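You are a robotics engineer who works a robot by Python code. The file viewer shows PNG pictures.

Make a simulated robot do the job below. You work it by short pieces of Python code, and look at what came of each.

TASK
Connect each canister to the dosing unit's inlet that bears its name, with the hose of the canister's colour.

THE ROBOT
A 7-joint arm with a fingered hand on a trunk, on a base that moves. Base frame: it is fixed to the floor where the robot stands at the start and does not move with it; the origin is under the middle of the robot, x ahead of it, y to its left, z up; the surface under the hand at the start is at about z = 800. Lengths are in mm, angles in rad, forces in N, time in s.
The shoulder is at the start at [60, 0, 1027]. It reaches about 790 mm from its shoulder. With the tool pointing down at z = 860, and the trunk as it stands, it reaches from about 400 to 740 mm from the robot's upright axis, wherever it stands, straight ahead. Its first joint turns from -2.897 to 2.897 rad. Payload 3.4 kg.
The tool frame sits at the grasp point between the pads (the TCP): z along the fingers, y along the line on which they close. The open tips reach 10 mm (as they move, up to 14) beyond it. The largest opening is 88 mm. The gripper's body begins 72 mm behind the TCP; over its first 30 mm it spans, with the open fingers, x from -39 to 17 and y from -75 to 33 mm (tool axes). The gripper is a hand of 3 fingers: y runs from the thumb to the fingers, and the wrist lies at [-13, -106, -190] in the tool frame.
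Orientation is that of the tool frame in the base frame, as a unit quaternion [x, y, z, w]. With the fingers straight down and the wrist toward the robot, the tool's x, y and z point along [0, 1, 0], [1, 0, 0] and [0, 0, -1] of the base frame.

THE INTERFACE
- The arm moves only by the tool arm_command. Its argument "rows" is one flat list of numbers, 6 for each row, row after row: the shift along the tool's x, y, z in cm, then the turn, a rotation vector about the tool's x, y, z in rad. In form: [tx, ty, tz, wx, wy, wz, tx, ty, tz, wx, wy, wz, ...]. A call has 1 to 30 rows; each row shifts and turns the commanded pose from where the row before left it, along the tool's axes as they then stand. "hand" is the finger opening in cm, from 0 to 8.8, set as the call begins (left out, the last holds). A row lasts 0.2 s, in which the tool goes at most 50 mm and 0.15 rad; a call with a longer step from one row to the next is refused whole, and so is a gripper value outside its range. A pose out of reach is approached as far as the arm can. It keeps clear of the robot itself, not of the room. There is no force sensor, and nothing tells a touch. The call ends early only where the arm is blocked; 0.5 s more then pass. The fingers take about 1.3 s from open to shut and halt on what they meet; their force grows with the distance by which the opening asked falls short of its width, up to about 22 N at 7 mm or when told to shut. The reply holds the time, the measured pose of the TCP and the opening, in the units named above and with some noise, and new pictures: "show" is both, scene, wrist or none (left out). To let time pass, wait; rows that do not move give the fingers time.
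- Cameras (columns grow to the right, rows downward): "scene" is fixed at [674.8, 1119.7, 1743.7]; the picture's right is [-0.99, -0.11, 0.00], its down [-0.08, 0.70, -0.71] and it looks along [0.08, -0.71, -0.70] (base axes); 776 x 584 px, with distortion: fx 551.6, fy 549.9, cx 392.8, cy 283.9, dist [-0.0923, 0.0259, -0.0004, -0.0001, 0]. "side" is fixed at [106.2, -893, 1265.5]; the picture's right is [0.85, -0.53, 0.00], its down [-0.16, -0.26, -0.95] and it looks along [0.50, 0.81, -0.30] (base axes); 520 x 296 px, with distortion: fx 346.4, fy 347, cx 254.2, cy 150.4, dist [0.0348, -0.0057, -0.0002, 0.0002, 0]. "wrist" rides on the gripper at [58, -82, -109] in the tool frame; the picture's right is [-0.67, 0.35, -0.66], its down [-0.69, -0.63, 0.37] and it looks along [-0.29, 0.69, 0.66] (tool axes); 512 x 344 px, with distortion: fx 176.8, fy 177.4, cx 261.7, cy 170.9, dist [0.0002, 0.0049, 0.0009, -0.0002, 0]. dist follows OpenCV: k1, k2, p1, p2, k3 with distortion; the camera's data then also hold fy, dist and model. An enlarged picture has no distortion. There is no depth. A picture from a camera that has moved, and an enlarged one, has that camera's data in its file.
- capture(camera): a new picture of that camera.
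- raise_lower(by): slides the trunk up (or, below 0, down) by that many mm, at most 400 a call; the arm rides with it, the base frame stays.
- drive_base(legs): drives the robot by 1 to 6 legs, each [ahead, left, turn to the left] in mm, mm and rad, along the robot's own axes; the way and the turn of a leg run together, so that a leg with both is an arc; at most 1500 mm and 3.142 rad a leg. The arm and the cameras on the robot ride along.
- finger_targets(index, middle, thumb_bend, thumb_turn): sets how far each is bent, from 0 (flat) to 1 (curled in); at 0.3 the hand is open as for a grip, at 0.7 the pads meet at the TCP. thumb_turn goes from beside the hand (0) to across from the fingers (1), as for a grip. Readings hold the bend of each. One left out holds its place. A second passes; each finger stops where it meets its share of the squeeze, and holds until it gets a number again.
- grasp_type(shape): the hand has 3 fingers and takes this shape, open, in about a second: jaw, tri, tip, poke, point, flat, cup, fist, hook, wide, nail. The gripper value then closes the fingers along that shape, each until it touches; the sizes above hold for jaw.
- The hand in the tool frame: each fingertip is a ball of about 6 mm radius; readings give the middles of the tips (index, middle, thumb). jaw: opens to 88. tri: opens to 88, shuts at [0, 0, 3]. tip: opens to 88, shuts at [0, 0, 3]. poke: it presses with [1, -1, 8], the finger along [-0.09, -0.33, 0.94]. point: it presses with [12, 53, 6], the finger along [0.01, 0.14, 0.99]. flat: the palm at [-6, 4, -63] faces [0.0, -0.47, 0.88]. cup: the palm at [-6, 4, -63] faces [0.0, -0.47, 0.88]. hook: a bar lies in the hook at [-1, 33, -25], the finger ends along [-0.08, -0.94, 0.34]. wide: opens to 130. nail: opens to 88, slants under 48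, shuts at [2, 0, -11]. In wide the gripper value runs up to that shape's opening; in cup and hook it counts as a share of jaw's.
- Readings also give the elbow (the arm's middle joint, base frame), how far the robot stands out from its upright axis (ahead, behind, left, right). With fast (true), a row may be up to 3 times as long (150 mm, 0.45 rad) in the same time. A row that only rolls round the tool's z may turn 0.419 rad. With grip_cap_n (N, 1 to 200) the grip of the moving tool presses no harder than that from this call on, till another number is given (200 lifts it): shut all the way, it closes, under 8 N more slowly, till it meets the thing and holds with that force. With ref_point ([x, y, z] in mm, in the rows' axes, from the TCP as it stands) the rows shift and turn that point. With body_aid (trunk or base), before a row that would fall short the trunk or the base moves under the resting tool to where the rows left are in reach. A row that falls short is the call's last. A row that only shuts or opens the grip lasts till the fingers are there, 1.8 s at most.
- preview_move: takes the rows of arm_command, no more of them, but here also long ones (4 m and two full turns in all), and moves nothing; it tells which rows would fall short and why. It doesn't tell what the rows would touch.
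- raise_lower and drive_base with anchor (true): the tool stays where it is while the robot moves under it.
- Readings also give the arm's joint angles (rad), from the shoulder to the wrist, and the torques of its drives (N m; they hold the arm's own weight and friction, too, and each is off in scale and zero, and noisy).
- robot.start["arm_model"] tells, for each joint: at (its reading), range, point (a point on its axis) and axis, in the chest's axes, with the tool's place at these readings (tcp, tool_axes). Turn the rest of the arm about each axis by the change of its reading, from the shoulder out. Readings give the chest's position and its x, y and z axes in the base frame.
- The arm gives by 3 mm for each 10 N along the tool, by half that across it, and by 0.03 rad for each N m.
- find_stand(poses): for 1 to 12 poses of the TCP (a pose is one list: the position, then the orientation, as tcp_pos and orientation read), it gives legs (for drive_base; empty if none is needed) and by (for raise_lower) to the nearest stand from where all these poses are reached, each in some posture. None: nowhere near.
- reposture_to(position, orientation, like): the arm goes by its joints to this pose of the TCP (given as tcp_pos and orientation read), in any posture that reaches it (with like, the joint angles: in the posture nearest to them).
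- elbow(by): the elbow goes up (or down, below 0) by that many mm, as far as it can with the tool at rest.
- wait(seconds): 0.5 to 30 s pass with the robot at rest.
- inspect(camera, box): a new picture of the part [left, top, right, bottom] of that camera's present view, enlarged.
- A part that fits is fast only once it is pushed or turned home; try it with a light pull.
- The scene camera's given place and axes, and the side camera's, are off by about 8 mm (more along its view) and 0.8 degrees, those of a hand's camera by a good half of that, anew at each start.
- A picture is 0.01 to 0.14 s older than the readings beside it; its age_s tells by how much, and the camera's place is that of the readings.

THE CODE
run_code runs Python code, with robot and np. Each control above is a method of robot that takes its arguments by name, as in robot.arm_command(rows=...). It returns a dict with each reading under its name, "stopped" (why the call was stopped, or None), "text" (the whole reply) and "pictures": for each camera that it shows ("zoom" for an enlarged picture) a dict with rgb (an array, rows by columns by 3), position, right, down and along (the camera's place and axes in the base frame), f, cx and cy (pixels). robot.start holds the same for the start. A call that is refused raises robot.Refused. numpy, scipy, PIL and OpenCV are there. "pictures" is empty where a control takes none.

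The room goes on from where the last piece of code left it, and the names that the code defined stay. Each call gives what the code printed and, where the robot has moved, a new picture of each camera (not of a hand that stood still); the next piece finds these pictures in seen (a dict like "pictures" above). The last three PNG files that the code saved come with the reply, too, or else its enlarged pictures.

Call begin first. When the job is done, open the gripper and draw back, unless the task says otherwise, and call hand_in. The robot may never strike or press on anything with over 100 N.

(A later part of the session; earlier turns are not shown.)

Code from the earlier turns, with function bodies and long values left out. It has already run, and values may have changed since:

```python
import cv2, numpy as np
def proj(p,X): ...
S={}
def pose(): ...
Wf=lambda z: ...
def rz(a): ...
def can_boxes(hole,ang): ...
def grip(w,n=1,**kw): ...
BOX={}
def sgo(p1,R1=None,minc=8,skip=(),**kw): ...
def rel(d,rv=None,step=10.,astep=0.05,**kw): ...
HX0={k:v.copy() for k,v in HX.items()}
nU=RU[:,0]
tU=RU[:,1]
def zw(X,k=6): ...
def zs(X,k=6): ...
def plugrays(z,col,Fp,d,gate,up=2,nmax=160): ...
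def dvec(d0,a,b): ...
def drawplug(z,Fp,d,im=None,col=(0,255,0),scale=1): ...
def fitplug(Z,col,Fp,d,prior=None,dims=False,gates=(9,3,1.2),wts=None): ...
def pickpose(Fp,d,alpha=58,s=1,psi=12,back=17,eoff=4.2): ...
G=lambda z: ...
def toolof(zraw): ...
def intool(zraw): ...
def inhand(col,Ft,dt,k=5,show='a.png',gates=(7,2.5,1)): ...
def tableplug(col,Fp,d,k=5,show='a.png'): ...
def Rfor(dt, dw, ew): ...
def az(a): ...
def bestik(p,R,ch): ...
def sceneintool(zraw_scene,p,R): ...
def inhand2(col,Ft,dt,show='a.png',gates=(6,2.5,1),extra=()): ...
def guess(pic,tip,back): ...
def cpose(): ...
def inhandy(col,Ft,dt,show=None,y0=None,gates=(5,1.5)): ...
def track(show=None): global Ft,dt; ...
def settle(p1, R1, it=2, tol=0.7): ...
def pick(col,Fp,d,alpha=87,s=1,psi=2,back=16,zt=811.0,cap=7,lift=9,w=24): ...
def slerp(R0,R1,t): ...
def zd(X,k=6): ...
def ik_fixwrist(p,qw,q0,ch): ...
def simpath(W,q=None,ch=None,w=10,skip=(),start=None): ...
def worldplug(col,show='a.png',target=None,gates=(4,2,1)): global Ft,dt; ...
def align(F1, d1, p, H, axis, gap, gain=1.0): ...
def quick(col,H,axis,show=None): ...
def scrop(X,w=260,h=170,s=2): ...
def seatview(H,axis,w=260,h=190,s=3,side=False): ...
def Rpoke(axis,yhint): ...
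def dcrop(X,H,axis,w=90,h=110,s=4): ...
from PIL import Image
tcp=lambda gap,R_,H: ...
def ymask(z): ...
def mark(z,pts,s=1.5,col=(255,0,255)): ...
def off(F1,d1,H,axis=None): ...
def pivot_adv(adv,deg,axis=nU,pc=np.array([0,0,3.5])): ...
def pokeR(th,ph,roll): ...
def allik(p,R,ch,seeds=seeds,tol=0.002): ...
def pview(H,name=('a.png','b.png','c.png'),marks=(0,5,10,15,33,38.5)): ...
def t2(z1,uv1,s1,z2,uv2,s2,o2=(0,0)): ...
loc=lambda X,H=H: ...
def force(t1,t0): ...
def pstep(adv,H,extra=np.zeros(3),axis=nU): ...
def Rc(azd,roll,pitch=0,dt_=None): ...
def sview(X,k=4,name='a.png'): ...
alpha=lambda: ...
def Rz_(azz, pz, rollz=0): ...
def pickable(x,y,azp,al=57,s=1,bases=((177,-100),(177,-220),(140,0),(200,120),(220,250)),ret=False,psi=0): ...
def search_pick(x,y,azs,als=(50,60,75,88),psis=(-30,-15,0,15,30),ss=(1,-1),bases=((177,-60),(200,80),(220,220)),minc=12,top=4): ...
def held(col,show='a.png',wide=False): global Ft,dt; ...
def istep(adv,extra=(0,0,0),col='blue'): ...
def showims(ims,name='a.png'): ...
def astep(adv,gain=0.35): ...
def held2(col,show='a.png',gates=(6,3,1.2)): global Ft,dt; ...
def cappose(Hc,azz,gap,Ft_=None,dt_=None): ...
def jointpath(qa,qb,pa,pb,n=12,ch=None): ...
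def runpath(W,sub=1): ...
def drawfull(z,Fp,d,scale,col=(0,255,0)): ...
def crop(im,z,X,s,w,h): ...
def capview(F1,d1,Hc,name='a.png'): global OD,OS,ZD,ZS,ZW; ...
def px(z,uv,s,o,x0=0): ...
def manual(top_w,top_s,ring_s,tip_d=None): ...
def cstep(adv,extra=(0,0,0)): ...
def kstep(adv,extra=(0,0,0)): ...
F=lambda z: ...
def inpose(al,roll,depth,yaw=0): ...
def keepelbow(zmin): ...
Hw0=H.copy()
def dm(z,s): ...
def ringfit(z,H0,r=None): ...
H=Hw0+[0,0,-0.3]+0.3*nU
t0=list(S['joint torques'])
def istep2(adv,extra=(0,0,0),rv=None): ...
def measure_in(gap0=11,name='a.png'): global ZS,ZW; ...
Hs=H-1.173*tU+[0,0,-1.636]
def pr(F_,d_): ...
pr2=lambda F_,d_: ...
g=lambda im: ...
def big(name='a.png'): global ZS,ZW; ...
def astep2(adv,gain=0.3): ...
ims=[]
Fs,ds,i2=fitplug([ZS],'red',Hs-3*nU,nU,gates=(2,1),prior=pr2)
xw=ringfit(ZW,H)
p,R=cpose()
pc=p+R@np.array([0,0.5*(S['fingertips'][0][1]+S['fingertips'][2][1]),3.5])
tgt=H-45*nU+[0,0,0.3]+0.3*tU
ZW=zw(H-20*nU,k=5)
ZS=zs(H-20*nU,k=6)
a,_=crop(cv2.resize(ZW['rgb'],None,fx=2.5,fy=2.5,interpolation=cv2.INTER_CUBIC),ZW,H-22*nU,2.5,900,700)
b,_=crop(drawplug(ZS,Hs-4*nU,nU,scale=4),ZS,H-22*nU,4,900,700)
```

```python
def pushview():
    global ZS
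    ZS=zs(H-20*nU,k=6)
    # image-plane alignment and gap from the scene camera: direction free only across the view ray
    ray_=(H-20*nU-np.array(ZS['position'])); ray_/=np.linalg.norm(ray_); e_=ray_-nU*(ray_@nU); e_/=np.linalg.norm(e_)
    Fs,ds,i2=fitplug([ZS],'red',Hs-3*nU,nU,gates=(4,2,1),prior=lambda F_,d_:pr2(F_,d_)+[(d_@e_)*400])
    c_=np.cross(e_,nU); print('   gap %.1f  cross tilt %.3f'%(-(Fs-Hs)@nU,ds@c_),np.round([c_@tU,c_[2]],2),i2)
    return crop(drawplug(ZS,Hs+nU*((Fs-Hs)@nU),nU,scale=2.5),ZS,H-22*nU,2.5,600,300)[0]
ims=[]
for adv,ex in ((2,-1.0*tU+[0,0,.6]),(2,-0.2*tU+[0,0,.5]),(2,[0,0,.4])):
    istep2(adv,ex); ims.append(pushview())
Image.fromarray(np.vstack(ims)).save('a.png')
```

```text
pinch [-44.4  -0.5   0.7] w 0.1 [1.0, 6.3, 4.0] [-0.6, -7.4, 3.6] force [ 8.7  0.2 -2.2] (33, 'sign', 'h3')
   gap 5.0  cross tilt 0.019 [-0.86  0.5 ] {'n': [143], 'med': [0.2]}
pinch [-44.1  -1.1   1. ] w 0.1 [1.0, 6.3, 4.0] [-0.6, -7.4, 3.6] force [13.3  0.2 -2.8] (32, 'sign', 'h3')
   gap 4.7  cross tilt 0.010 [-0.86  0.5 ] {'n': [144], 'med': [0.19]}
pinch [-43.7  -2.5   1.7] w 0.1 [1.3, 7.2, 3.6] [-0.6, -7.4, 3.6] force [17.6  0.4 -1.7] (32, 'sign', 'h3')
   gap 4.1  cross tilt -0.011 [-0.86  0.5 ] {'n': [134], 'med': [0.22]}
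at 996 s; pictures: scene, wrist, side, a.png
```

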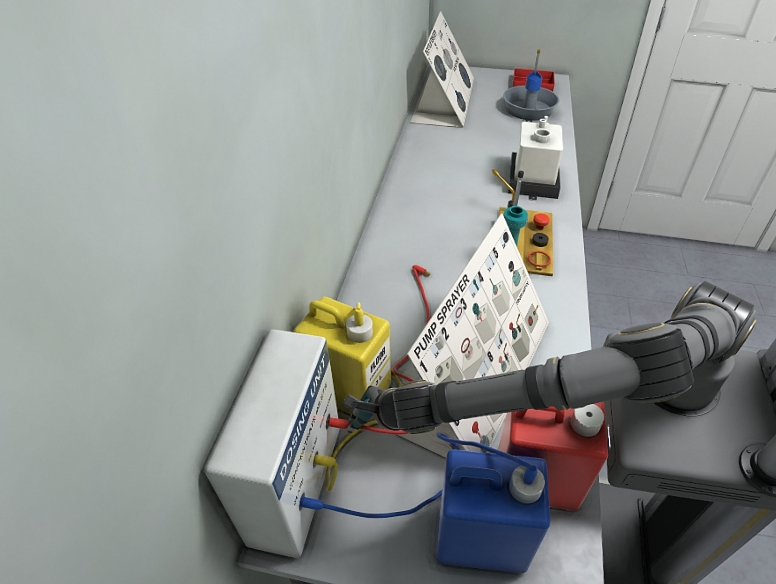

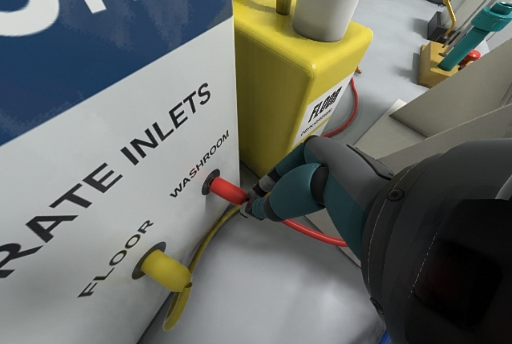

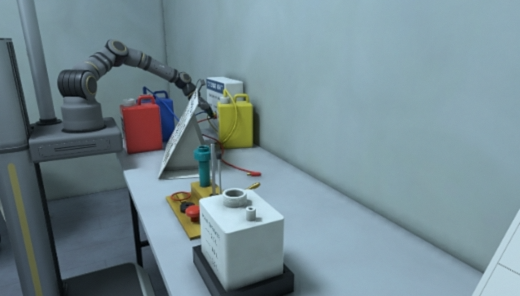

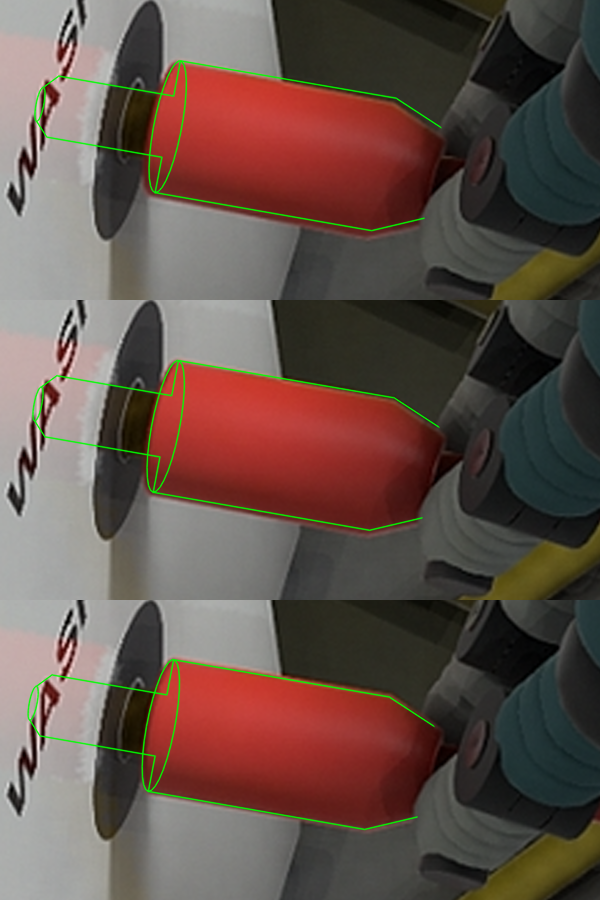

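```python
ims=[]
for adv,ex in ((2,0.3*tU+[0,0,.5]),(2,0.3*tU+[0,0,.5]),(1.5,0.2*tU+[0,0,.4])):
    f0=force(S['joint torques'],t0)[0]@nU
    istep2(adv,ex); ims.append(pushview()); f1=force(S['joint torques'],t0)[0]@nU
    if f1>33 or f1<f0-3: break
Image.fromarray(np.vstack(ims)).save('a.png')
```

```text
pinch [-40.3  -1.3   2.4] w 0.1 [1.3, 7.2, 3.6] [-1.4, -8.6, 3.4] force [12.   0.1 -0.8] (30, 'yellow', 'h0')
   gap 2.1  cross tilt -0.006 [-0.86  0.5 ] {'n': [123], 'med': [0.17]}
at 997 s; pictures: scene, wrist, side, a.png
```

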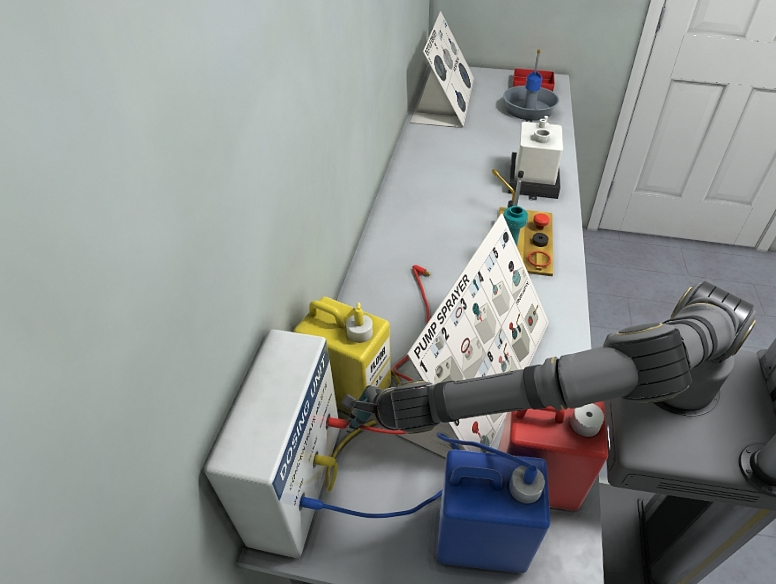

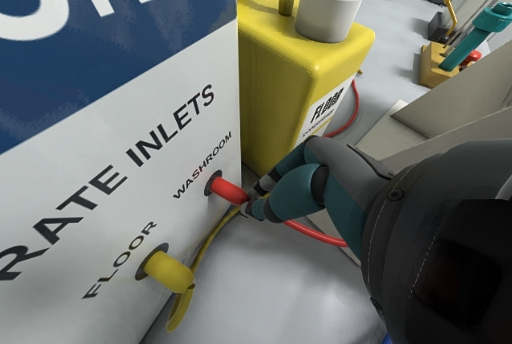

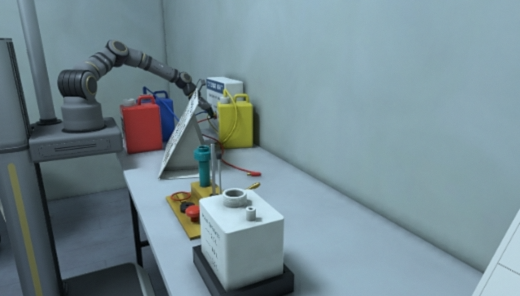

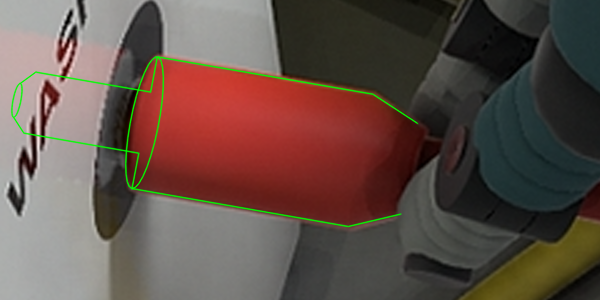

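```python
ims=[]
for adv,ex in ((2,0.1*tU+[0,0,.2]),(2,0.2*tU+[0,0,.3]),(1.5,0.2*tU+[0,0,.3])):
    istep2(adv,ex); ims.append(pushview()); f1=force(S['joint torques'],t0)[0]@nU
    if f1>24: break
Image.fromarray(np.vstack(ims)).save('a.png')
```

```text
pinch [-37.4  -1.1   2.7] w 0.1 [1.3, 7.2, 3.6] [-1.0, -8.9, 4.2] force [15.6  1.1 -1.9] (28, 'yellow', 'h0')
   gap 0.4  cross tilt -0.005 [-0.86  0.5 ] {'n': [121], 'med': [0.19]}
pinch [-37.4  -0.8   4. ] w 0.1 [1.8, 5.4, 4.0] [-3.2, -8.4, 4.0] force [19.8  2.8 -3. ] (28, 'yellow', 'h0')
   gap -0.2  cross tilt 0.000 [-0.86  0.5 ] {'n': [119], 'med': [0.17]}
pinch [-37.1  -1.4   4.2] w 0.1 [1.8, 5.4, 4.0] [-3.8, -8.6, 4.6] force [24.1  3.9 -4.3] (27, 'yellow', 'h0')
   gap -0.3  cross tilt -0.003 [-0.86  0.5 ] {'n': [122], 'med': [0.16]}
at 1000 s; pictures: scene, wrist, side, a.png
```

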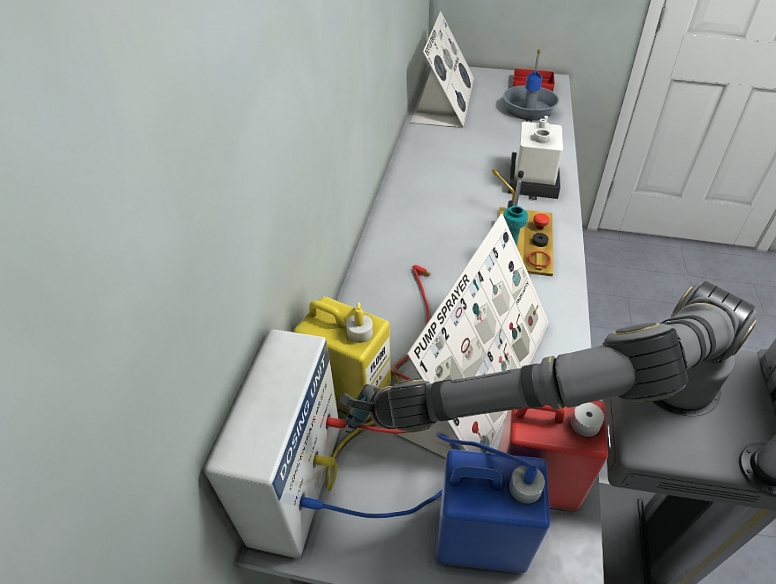

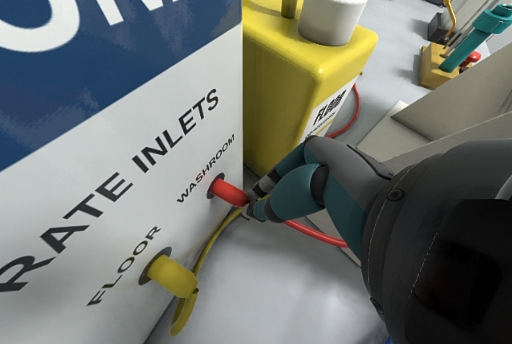

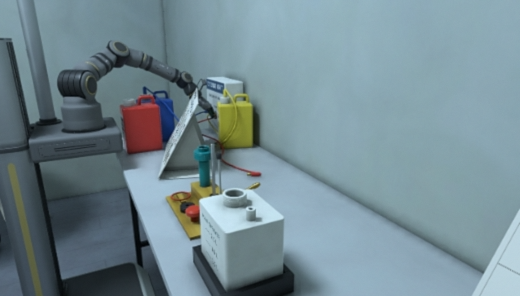

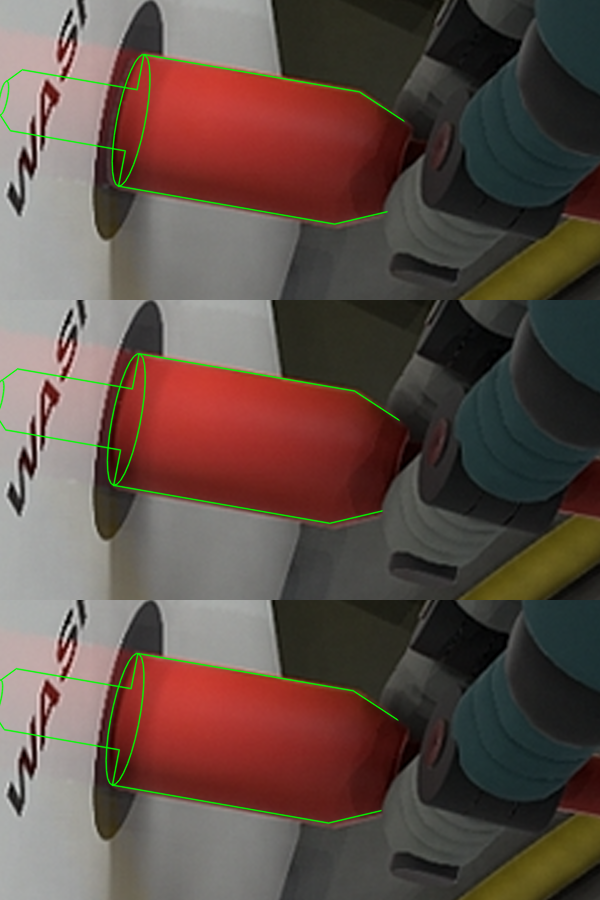

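```python
ims=[]
istep2(-8.0,-0.6*tU+[0,0,-0.6]); 
istep2(-3.0); ims.append(pushview())
istep2(2.0); grip(22,n=3,grip_cap_n=10); istep2(0); ims.append(pushview())
Image.fromarray(np.vstack(ims)).save('a.png')
p,R=pose()
simpath([(p-R[:,2]*30,R),(p-R[:,2]*30+[-5,25,90],R),(np.array([775,680,1100.]),Rz_(42,-50,0))],w=22)
```

```text
pinch [-39.   -2.1   4. ] w 0.1 [1.8, 5.4, 4.0] [-3.8, -8.6, 4.4] force [ 0.   2.1 -0.6] (28, 'yellow', 'h0')
pinch [-41.   -0.4   2.5] w 0.1 [3.3, 6.1, 4.0] [-1.6, -8.7, 4.2] force [-1.8  1.2 -1.9] (31, 'yellow', 'h0')
   gap 0.1  cross tilt 0.002 [-0.86  0.5 ] {'n': [119], 'med': [0.19]}
pinch [-39.5  -0.3   2.9] w 0.1 [1.4, 5.7, 4.4] [-1.6, -8.7, 4.2] force [-0.1  1.4 -0.6] (30, 'yellow', 'h0')
pinch [-39.   -1.3   2.4] w 24.7 [-0.4, 18.3, 3.3] [0.0, -18.2, 1.7] force [ 1.4 -0.2 -1.1] (30, 'yellow', 'h0')
   gap 0.2  cross tilt -0.007 [-0.86  0.5 ] {'n': [120], 'med': [0.19]}
[795. 615. 937.] [-1.06  1.   -0.88  1.46  0.14  0.66  2.21] elbow [ 394.  680. 1235.] (17, 'sign', 'h2') 0.0
[ 790.  640. 1027.] [-1.13  0.85 -0.96  1.37  0.09  0.88  2.18] elbow [ 372.  671. 1268.] (12, 'sign', 'h0') 0.0
[ 775.  680. 1100.] [-1.34  0.48 -1.    1.75 -0.22  0.32  1.73] elbow [ 313.  624. 1335.] (21, 'sign', 'h0') 0.001
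at 1005 s; pictures: scene, wrist, side, a.png
```

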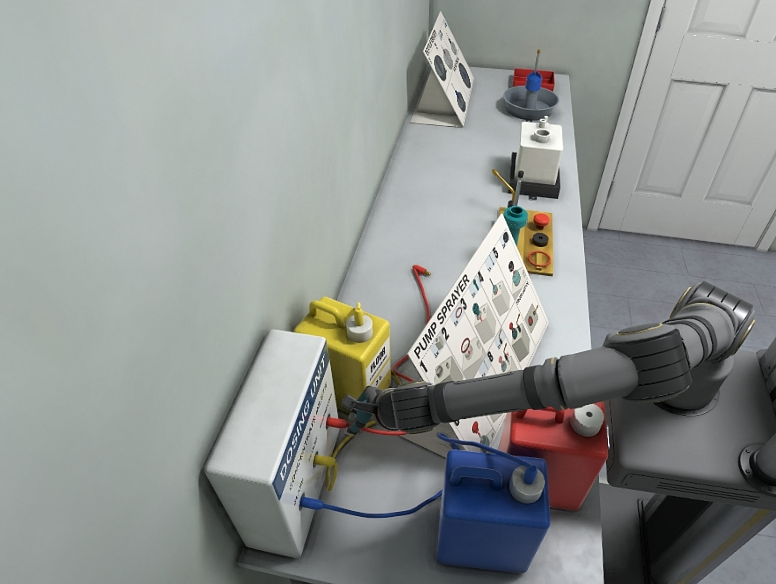

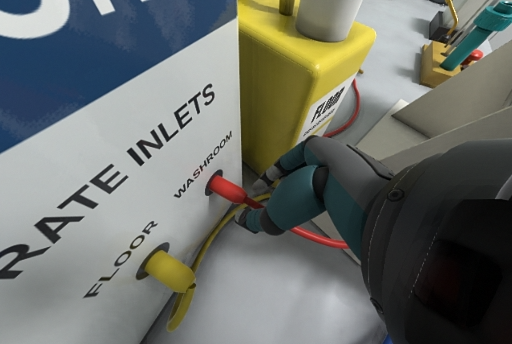

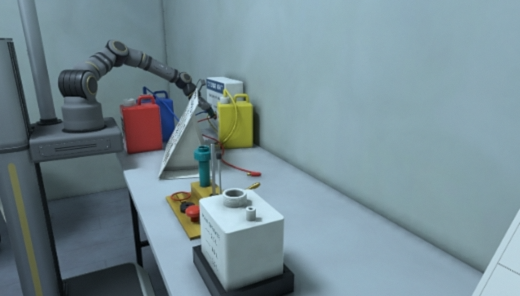

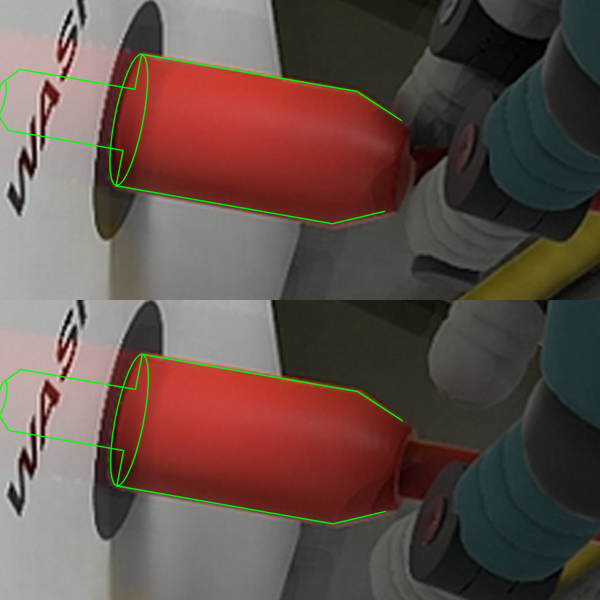

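```python
p,R=pose()
W_=[(p+[-4,-2,26],R),(np.array([805,648,990.]),R),(np.array([790,680,1090.]),Rz_(20,-52,8)),(np.array([760,660,1180.]),Rz_(40,-52,0))]
simpath(W_,w=24)
for w in W_: sgo(*w,minc=18,step=10,astep=0.06)
print(S['joint angles'],S['elbow'])
BOX['rplug2']=[H-18*nU,BOX['yplug2'][1],BOX['yplug2'][2]]
sview([760,520,880],k=2.6,name='a.png')
Z2=zs([720,90,808],k=6); Image.fromarray(Z2['rgb']).save('b.png')
```

```text
[808. 619. 939.] [-1.02  1.03 -0.87  1.38  0.14  0.7   2.21] elbow [ 403.  677. 1228.] (27, 'yellow', 'f9') 0.0
[805. 648. 990.] [-1.07  0.96 -0.9   1.3   0.12  0.85  2.22] elbow [ 390.  677. 1243.] (28, 'sign', 'h2') 0.0
[ 790.  680. 1090.] [-1.28  0.79 -1.04  1.38 -0.06  0.83  2.09] elbow [ 343.  676. 1283.] (34, 'sign', 'h0') 0.0
[ 760.  660. 1180.] [-1.44  0.31 -1.11  1.65 -0.28  0.58  1.65] elbow [ 292.  589. 1356.] (57, 'unit', 'f0') 0.001
path clearance (26, 'yellow', 'f9', np.float64(1.0)) ik 0.0001 [-1.02  1.03 -0.87  1.38  0.14  0.7   2.21]
path clearance (27, 'sign', 'h2', np.float64(0.08)) ik 0.0002 [-1.07  0.96 -0.9   1.3   0.12  0.85  2.22]
path clearance (34, 'sign', 'h0', np.float64(0.08)) ik 0.0008 [-1.28  0.79 -1.04  1.38 -0.06  0.83  2.09]
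path clearance (56, 'unit', 'f0', np.float64(0.08)) ik 0.0009 [-1.44  0.31 -1.11  1.65 -0.28  0.58  1.65]
[-1.429, 0.307, -1.1, 1.653, -0.279, 0.578, 1.646] [292.2, 588.4, 1357.0]
at 1013 s; pictures: scene, wrist, side, a.png, b.png
```

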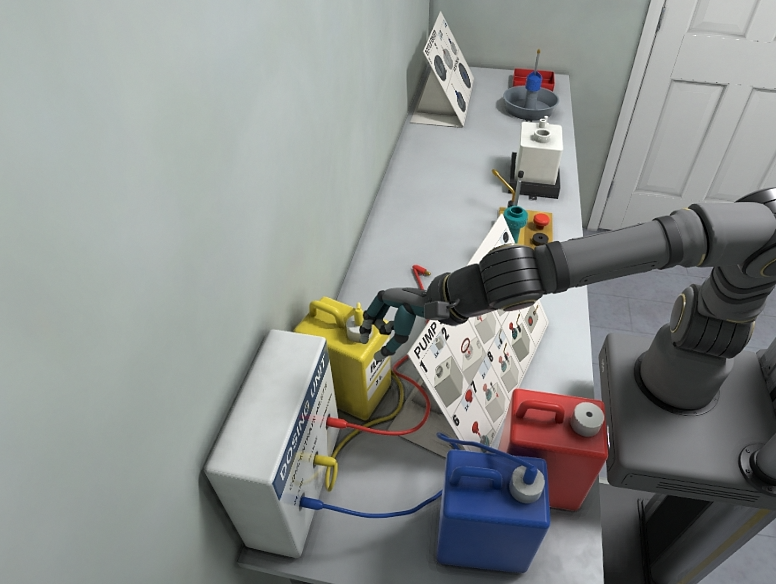

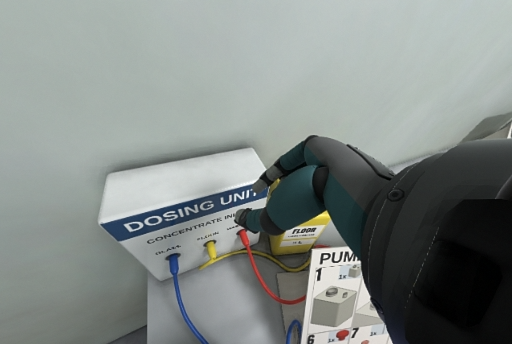

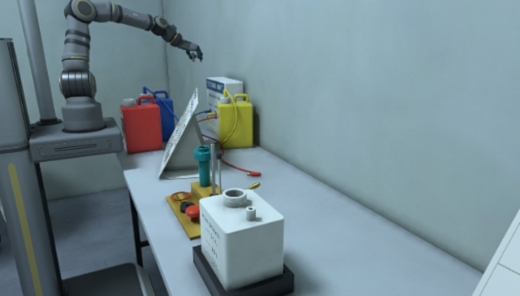

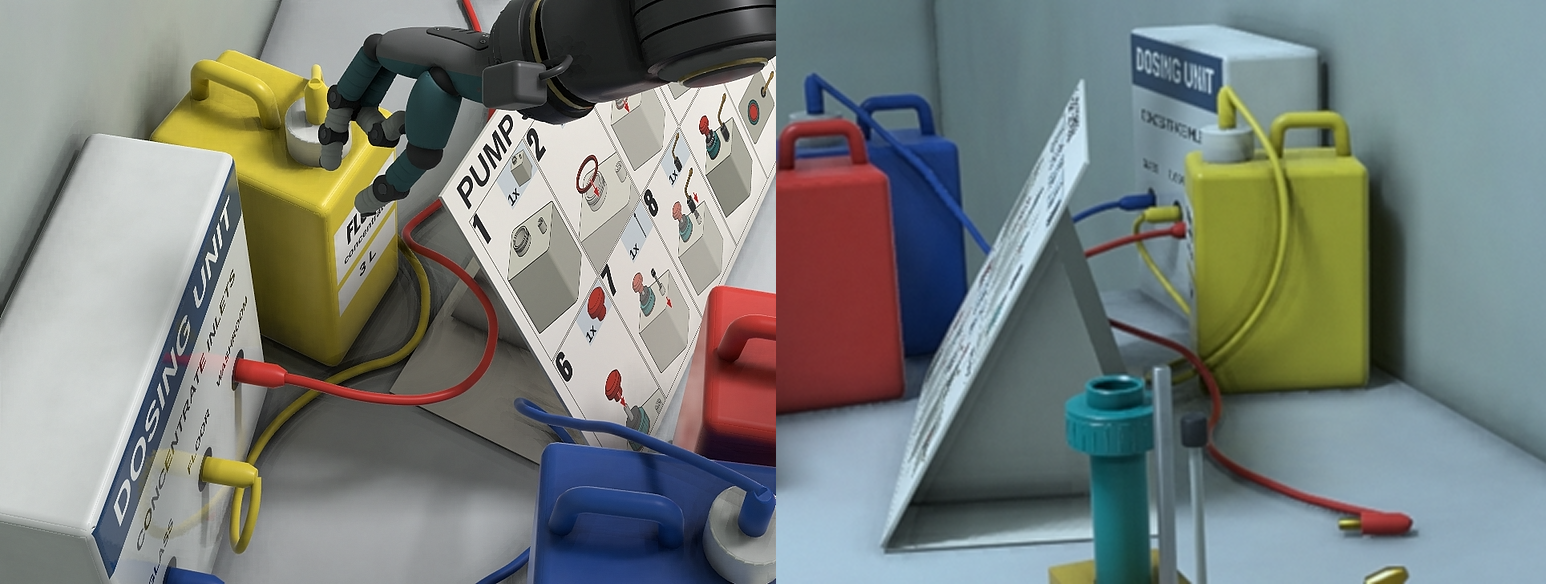

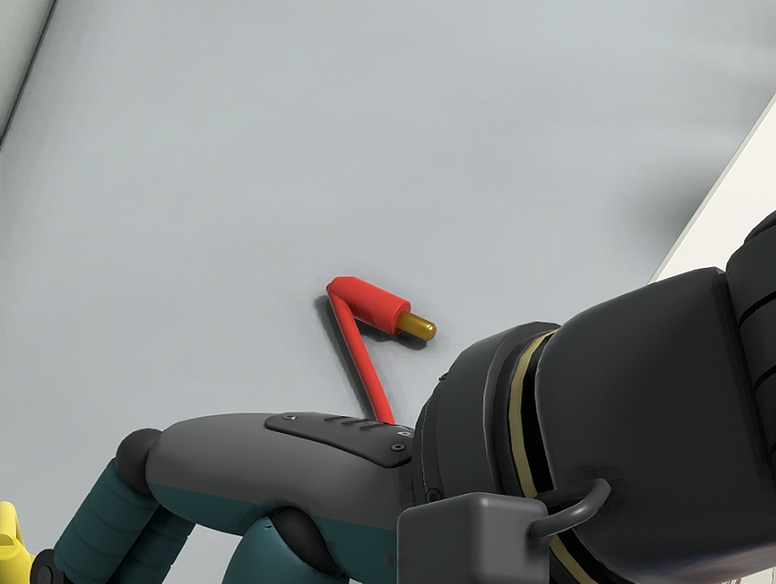

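```python
s0=F(robot.start['pictures']['scene']); s1=F(robot.capture(camera='scene')['pictures']['scene'])
def cr(z): return cv2.resize(z['rgb'][280:584,200:640],None,fx=2,fy=2,interpolation=cv2.INTER_CUBIC)
Image.fromarray(np.hstack([cr(s0),cr(s1)])).save('a.png')
import linecache
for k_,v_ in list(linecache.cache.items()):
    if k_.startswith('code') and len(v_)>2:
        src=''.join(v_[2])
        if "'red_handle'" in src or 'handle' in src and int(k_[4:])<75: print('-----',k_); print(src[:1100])
```

```text
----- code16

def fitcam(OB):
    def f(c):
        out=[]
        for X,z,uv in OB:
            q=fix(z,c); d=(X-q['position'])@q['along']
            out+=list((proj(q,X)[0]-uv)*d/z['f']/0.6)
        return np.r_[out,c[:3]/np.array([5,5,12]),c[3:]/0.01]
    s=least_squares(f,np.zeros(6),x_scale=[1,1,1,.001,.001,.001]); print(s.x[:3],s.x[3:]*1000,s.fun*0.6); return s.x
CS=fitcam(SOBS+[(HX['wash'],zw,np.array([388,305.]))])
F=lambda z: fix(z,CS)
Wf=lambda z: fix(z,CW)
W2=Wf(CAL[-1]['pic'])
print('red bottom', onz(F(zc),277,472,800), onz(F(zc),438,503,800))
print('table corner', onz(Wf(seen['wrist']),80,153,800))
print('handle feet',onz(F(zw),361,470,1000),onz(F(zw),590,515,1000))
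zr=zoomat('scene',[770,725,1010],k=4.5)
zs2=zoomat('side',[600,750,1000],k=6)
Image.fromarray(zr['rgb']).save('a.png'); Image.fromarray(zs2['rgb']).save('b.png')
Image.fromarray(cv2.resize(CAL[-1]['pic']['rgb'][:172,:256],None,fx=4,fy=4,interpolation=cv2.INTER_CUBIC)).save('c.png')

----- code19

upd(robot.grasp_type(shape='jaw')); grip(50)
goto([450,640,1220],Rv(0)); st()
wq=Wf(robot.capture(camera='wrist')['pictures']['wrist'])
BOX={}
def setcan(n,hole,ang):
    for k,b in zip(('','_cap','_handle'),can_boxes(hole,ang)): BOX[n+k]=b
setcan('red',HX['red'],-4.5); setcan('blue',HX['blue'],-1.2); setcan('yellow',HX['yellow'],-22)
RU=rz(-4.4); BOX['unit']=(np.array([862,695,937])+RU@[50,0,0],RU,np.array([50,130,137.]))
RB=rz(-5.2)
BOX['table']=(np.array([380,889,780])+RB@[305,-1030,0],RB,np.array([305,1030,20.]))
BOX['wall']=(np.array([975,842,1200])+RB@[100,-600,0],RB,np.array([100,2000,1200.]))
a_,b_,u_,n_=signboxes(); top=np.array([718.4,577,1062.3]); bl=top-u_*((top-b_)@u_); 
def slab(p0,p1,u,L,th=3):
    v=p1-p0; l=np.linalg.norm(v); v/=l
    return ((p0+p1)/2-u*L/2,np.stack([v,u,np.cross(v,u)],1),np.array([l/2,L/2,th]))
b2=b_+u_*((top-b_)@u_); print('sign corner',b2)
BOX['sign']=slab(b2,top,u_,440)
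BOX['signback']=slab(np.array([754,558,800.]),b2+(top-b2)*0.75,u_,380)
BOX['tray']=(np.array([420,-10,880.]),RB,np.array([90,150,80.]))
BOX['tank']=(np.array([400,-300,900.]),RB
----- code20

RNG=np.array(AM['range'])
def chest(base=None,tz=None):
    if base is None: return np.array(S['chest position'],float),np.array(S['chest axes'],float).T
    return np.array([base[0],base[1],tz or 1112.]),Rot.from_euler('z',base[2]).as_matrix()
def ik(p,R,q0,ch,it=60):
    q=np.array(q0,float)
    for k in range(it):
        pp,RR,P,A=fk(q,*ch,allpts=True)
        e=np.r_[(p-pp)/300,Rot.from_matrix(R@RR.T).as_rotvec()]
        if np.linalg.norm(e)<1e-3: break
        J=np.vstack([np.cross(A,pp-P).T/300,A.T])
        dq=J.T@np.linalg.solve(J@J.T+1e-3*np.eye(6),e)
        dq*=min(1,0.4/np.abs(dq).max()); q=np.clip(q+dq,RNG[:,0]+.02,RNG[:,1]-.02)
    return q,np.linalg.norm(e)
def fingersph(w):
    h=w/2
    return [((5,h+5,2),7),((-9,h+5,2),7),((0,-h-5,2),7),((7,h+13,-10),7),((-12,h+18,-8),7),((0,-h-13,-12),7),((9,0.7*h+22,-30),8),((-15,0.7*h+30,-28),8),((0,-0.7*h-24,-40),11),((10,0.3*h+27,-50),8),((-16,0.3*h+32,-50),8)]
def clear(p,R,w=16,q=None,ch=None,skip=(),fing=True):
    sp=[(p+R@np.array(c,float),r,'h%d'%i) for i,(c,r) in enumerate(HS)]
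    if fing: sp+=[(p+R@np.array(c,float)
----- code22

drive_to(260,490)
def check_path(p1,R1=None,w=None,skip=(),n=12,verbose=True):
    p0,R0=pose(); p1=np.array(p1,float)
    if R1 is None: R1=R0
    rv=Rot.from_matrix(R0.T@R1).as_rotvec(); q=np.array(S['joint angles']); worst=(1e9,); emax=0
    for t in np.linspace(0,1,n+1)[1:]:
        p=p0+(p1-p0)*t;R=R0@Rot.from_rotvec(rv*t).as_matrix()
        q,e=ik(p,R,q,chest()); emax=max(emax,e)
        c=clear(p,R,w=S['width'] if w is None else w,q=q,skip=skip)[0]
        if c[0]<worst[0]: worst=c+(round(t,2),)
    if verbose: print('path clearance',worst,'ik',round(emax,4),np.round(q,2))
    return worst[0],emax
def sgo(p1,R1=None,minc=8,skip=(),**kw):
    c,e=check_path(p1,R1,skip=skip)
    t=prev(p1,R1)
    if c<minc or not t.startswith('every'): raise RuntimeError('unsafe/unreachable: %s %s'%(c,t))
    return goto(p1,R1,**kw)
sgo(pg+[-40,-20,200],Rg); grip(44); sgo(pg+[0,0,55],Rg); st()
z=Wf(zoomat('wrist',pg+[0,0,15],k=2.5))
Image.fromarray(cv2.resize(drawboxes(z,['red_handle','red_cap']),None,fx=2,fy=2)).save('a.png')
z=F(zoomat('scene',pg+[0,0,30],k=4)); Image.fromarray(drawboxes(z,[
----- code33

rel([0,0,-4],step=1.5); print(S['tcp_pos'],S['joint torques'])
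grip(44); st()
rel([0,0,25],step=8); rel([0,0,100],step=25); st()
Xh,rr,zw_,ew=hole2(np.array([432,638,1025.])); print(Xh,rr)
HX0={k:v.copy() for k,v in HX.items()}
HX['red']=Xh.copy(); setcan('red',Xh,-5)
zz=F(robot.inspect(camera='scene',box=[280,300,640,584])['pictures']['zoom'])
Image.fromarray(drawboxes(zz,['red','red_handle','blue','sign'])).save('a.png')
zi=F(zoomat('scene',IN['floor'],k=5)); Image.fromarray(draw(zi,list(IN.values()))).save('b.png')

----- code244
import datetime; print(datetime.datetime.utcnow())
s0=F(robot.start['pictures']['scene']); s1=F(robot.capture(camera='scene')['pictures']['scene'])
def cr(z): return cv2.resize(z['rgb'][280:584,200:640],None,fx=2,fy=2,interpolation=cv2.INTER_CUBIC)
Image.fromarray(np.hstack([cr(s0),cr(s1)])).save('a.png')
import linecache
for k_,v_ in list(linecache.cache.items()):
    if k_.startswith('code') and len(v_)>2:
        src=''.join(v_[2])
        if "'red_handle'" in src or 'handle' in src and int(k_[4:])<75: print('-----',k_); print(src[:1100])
at 1013 s; pictures: a.png
```

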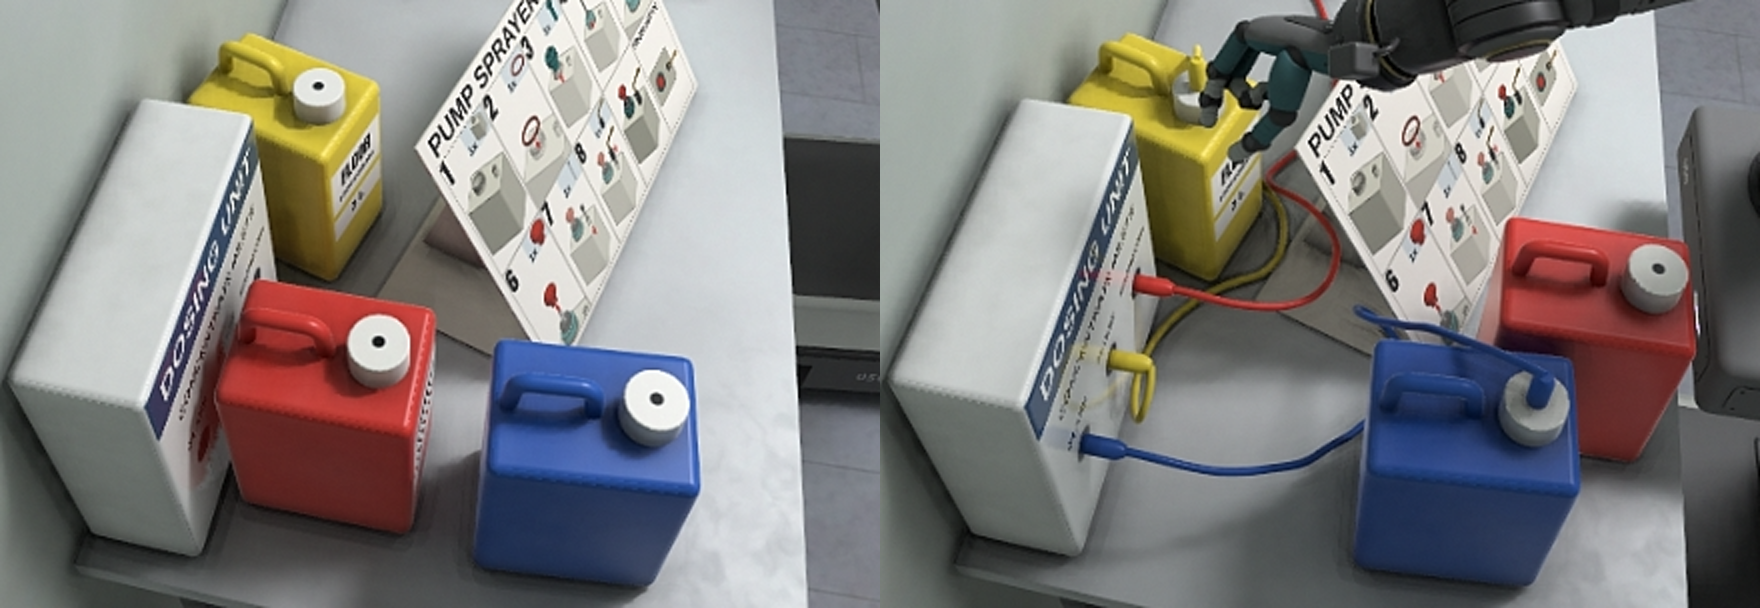

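```python
VIEWS=[]
def snap(X,k=2.0):
    z_=zw(X,k=k); VIEWS.append(z_); return z_['rgb']
Xc=np.array([735,715,850.])
ims=[snap(Xc,2.4)]
for w in [(np.array([770,720,1130.]),Rz_(60,-55,0)),(np.array([760,600,1160.]),Rz_(80,-55,0))]:
    sgo(*w,minc=30,step=15,astep=0.08); print(S['joint angles'],np.round(Wf(robot.capture(camera='wrist')['pictures']['wrist'])['position'])); ims.append(snap(Xc,2.2))
Image.fromarray(np.hstack(ims)).save('a.png')
```

```text
path clearance (83, 'unit', 'f4', np.float64(1.0)) ik 0.0009 [-1.07  0.36 -0.69  1.62  0.01  0.4   1.15]
[-1.058, 0.36, -0.679, 1.62, 0.009, 0.398, 1.143] [ 679.  748. 1262.]
path clearance (84, 'unit', 'f4', np.float64(0.08)) ik 0.0001 [-0.32  0.21 -0.27  1.65  0.76  0.63 -0.1 ]
[-0.316, 0.202, -0.264, 1.656, 0.766, 0.625, -0.112] [ 663.  595. 1292.]
at 1017 s; pictures: scene, wrist, side, a.png
```

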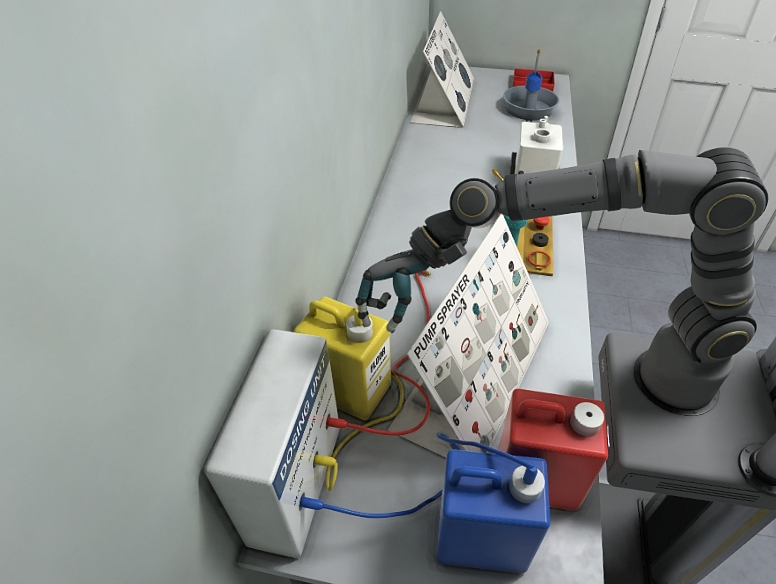

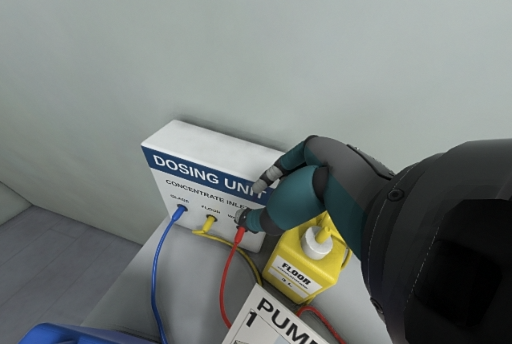

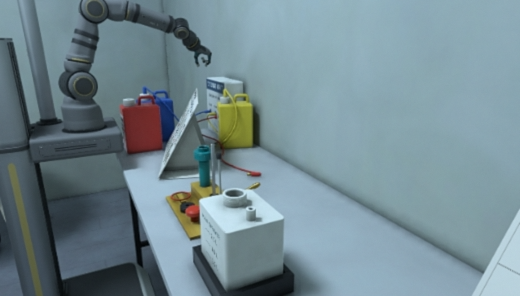

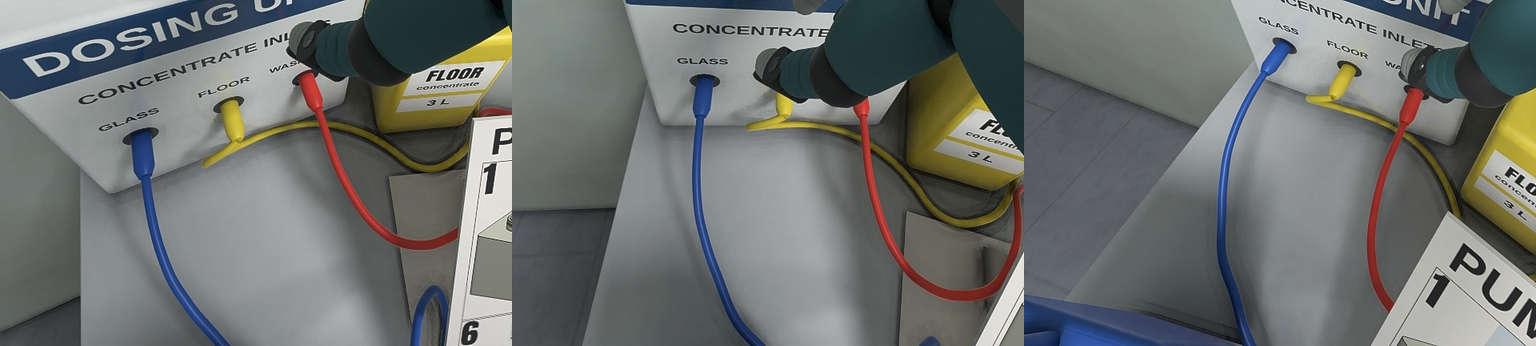

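```python
ims=[]
Xc2=np.array([630,700,900.])
for w in [(np.array([700,600,1180.]),Rz_(85,-62,-12)),(np.array([690,740,1160.]),Rz_(80,-65,-15))]:
    sgo(*w,minc=30,step=15,astep=0.08); print(S['joint angles'],np.round(Wf(robot.capture(camera='wrist')['pictures']['wrist'])['position'])); ims.append(snap(Xc2,1.8))
Image.fromarray(cv2.resize(np.hstack(ims),None,fx=1.6,fy=1.6,interpolation=cv2.INTER_CUBIC)).save('a.png')
```

```text
path clearance (95, 'sign', 'f2', np.float64(0.08)) ik 0.0002 [-0.29  0.01 -0.25  1.8   0.76  0.73 -0.42]
[-0.284, 0.021, -0.241, 1.789, 0.766, 0.737, -0.419] [ 599.  585. 1306.]
path clearance (108, 'sign', 'f1', np.float64(0.08)) ik 0.0 [-0.53  0.06 -0.05  1.79  0.21  0.45  0.3 ]
[-0.527, 0.073, -0.047, 1.789, 0.227, 0.442, 0.291] [ 586.  735. 1281.]
at 1022 s; pictures: scene, wrist, side, a.png
```

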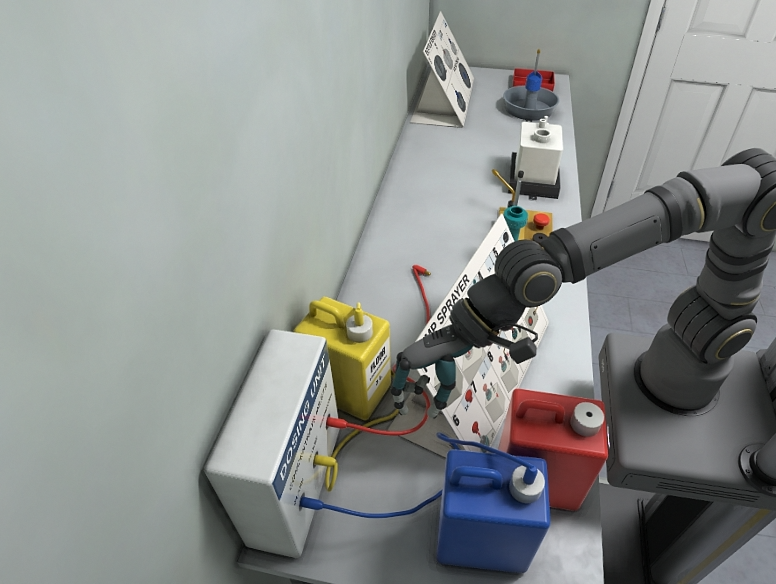

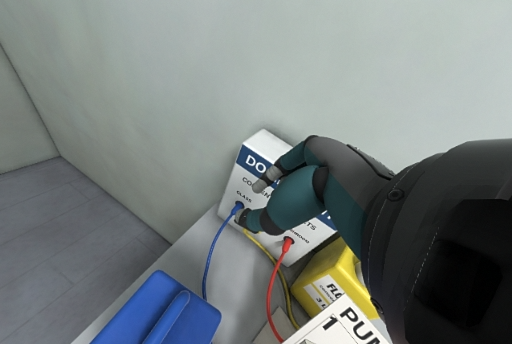

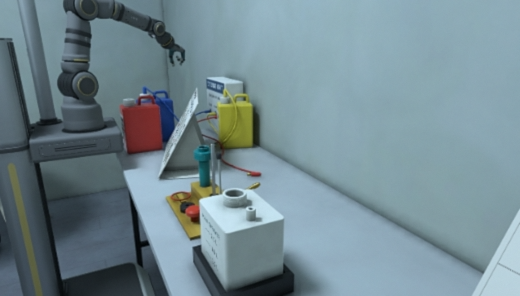

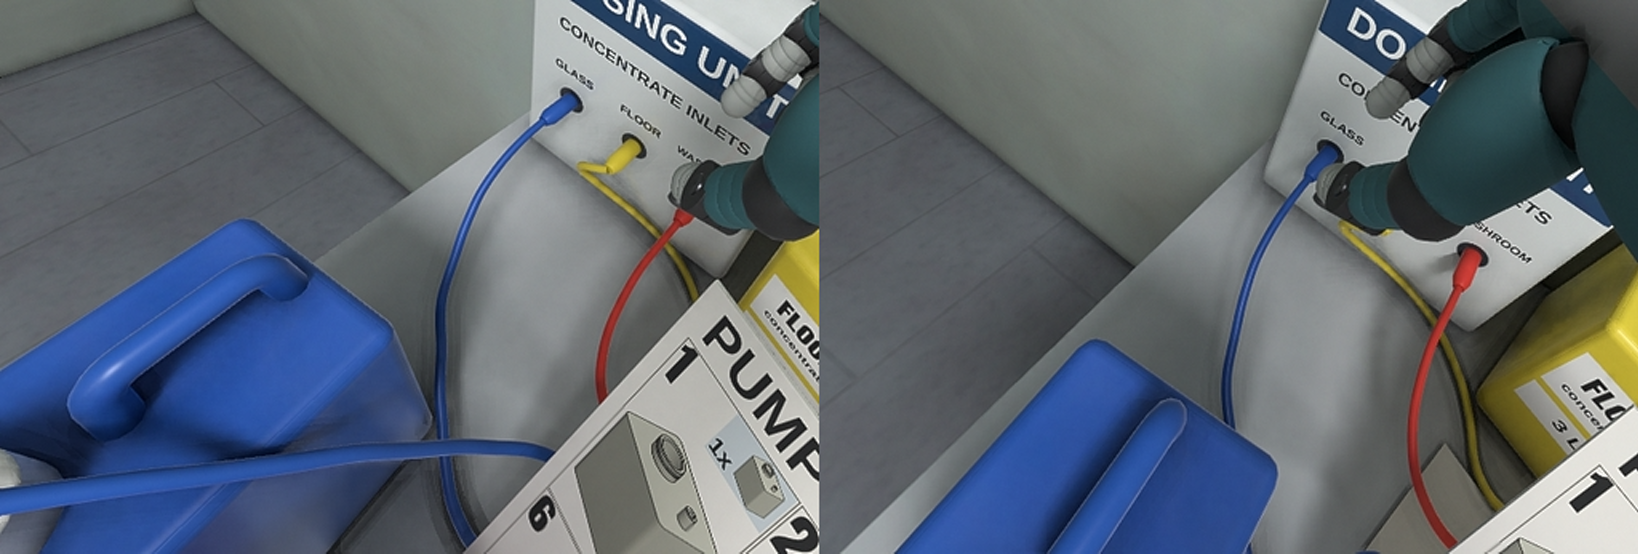

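```python
def cmask(rgb,col):
    r,g,b=[rgb[...,i].astype(float)+1 for i in range(3)]
    if col=='blue': m=(b>1.5*r)&(b>1.25*g)&(b>35)
    elif col=='red': m=(r>1.7*g)&(r>1.7*b)&(r>45)
    else: m=(r>1.7*b)&(g>1.6*b)&(r>45)
    return m
DL=lambda X:np.stack([-(np.array(X)-Hw0)@nU,(np.array(X)-Hw0)@tU,np.array(X)[...,2]],-1)
LD=lambda D_,L_,z_:np.array([*(Hw0-D_*nU+L_*tU)[:2],z_])
def carve(views,col,Dr=(0,380),Lr=(-120,260),zr=(800,1080),st_=2.5,need=None,boxes=('blue','blue_handle','red','yellow','blue_cap')):
    g=np.stack(np.meshgrid(np.arange(*Dr,st_),np.arange(*Lr,st_),np.arange(*zr,st_),indexing='ij'),-1).reshape(-1,3)
    X=Hw0*[1,1,0]-g[:,:1]*nU+g[:,1:2]*tU+g[:,2:]*[0,0,1.]; cnt=np.zeros(len(X),int)
    for z_ in views:
        m=cmask(z_['rgb'],col)
        m=m&~cv2.dilate(cv2.morphologyEx(m.astype(np.uint8),cv2.MORPH_OPEN,np.ones((19,19),np.uint8)),np.ones((3,3),np.uint8)).astype(bool)
        uv=np.round(proj(z_,X)).astype(int); ok=(uv[:,0]>=0)&(uv[:,1]>=0)&(uv[:,0]<m.shape[1])&(uv[:,1]<m.shape[0])
        c=np.zeros(len(X),bool); c[ok]=m[uv[ok,1],uv[ok,0]]; cnt+=c
    return g[cnt>=(need or len(views))]
zsc=zs([700,700,880],k=2.5); Image.fromarray(zsc['rgb']).save('b.png')
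def topview(PTS,rects,name='a.png',s=2.4):
    im=np.full((int(440*s),int(420*s),3),255,np.uint8); T=lambda D_,L_:(int((260-L_)*s),int((D_+20)*s))
    for D_ in range(0,420,50): cv2.line(im,T(D_,260),T(D_,-160),(220,220,220),1); cv2.putText(im,str(D_),T(D_,258),0,0.45,(0,0,0))
    for L_ in range(-150,260,50): cv2.line(im,T(-20,L_),T(420,L_),(220,220,220),1); cv2.putText(im,str(L_),T(-10,L_),0,0.45,(0,0,0))
    for P,c in PTS:
        for D_,L_,z_ in P[np.argsort(P[:,2])]:
            k_=0.4+0.6*min(1,(z_-800)/250); cv2.circle(im,T(D_,L_),2,tuple(int(v*k_) for v in c),-1)
    for b,c in rects:
        cs=[DL(b[0]+b[1]@(b[2]*[i,j,0])) for i,j in((1,1),(1,-1),(-1,-1),(-1,1))]
        cv2.polylines(im,[np.int32([T(q_[0],q_[1]) for q_ in cs])],True,c,1)
    Image.fromarray(im).save(name)
PTS=[(carve(VIEWS+[zsc],c,need=4),rgb) for c,rgb in(('blue',(0,80,255)),('red',(255,0,0)),('yellow',(230,200,0)))]
print([len(p_[0]) for p_ in PTS])
orig=can_boxes(HX0['red'],-4.5)[0]; print('orig centre',DL(orig[0]),'blue',DL(BOX['blue'][0]))
cand=(LD(127,86,900),rz(-4),np.array([75,50,100.]))
topview(PTS,[(BOX['blue'],(0,0,255)),(orig,(255,150,150)),(cand,(255,0,0)),(BOX['sign'],(0,0,0)),(BOX['yellow'],(200,180,0)),(BOX['red'],(255,0,255))])
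```

```text
[3449, 2646, 11307]
orig centre [ 90.887  98.774 900.   ] blue [290.526 108.618 900.   ]
at 1022 s; pictures: b.png, a.png
```

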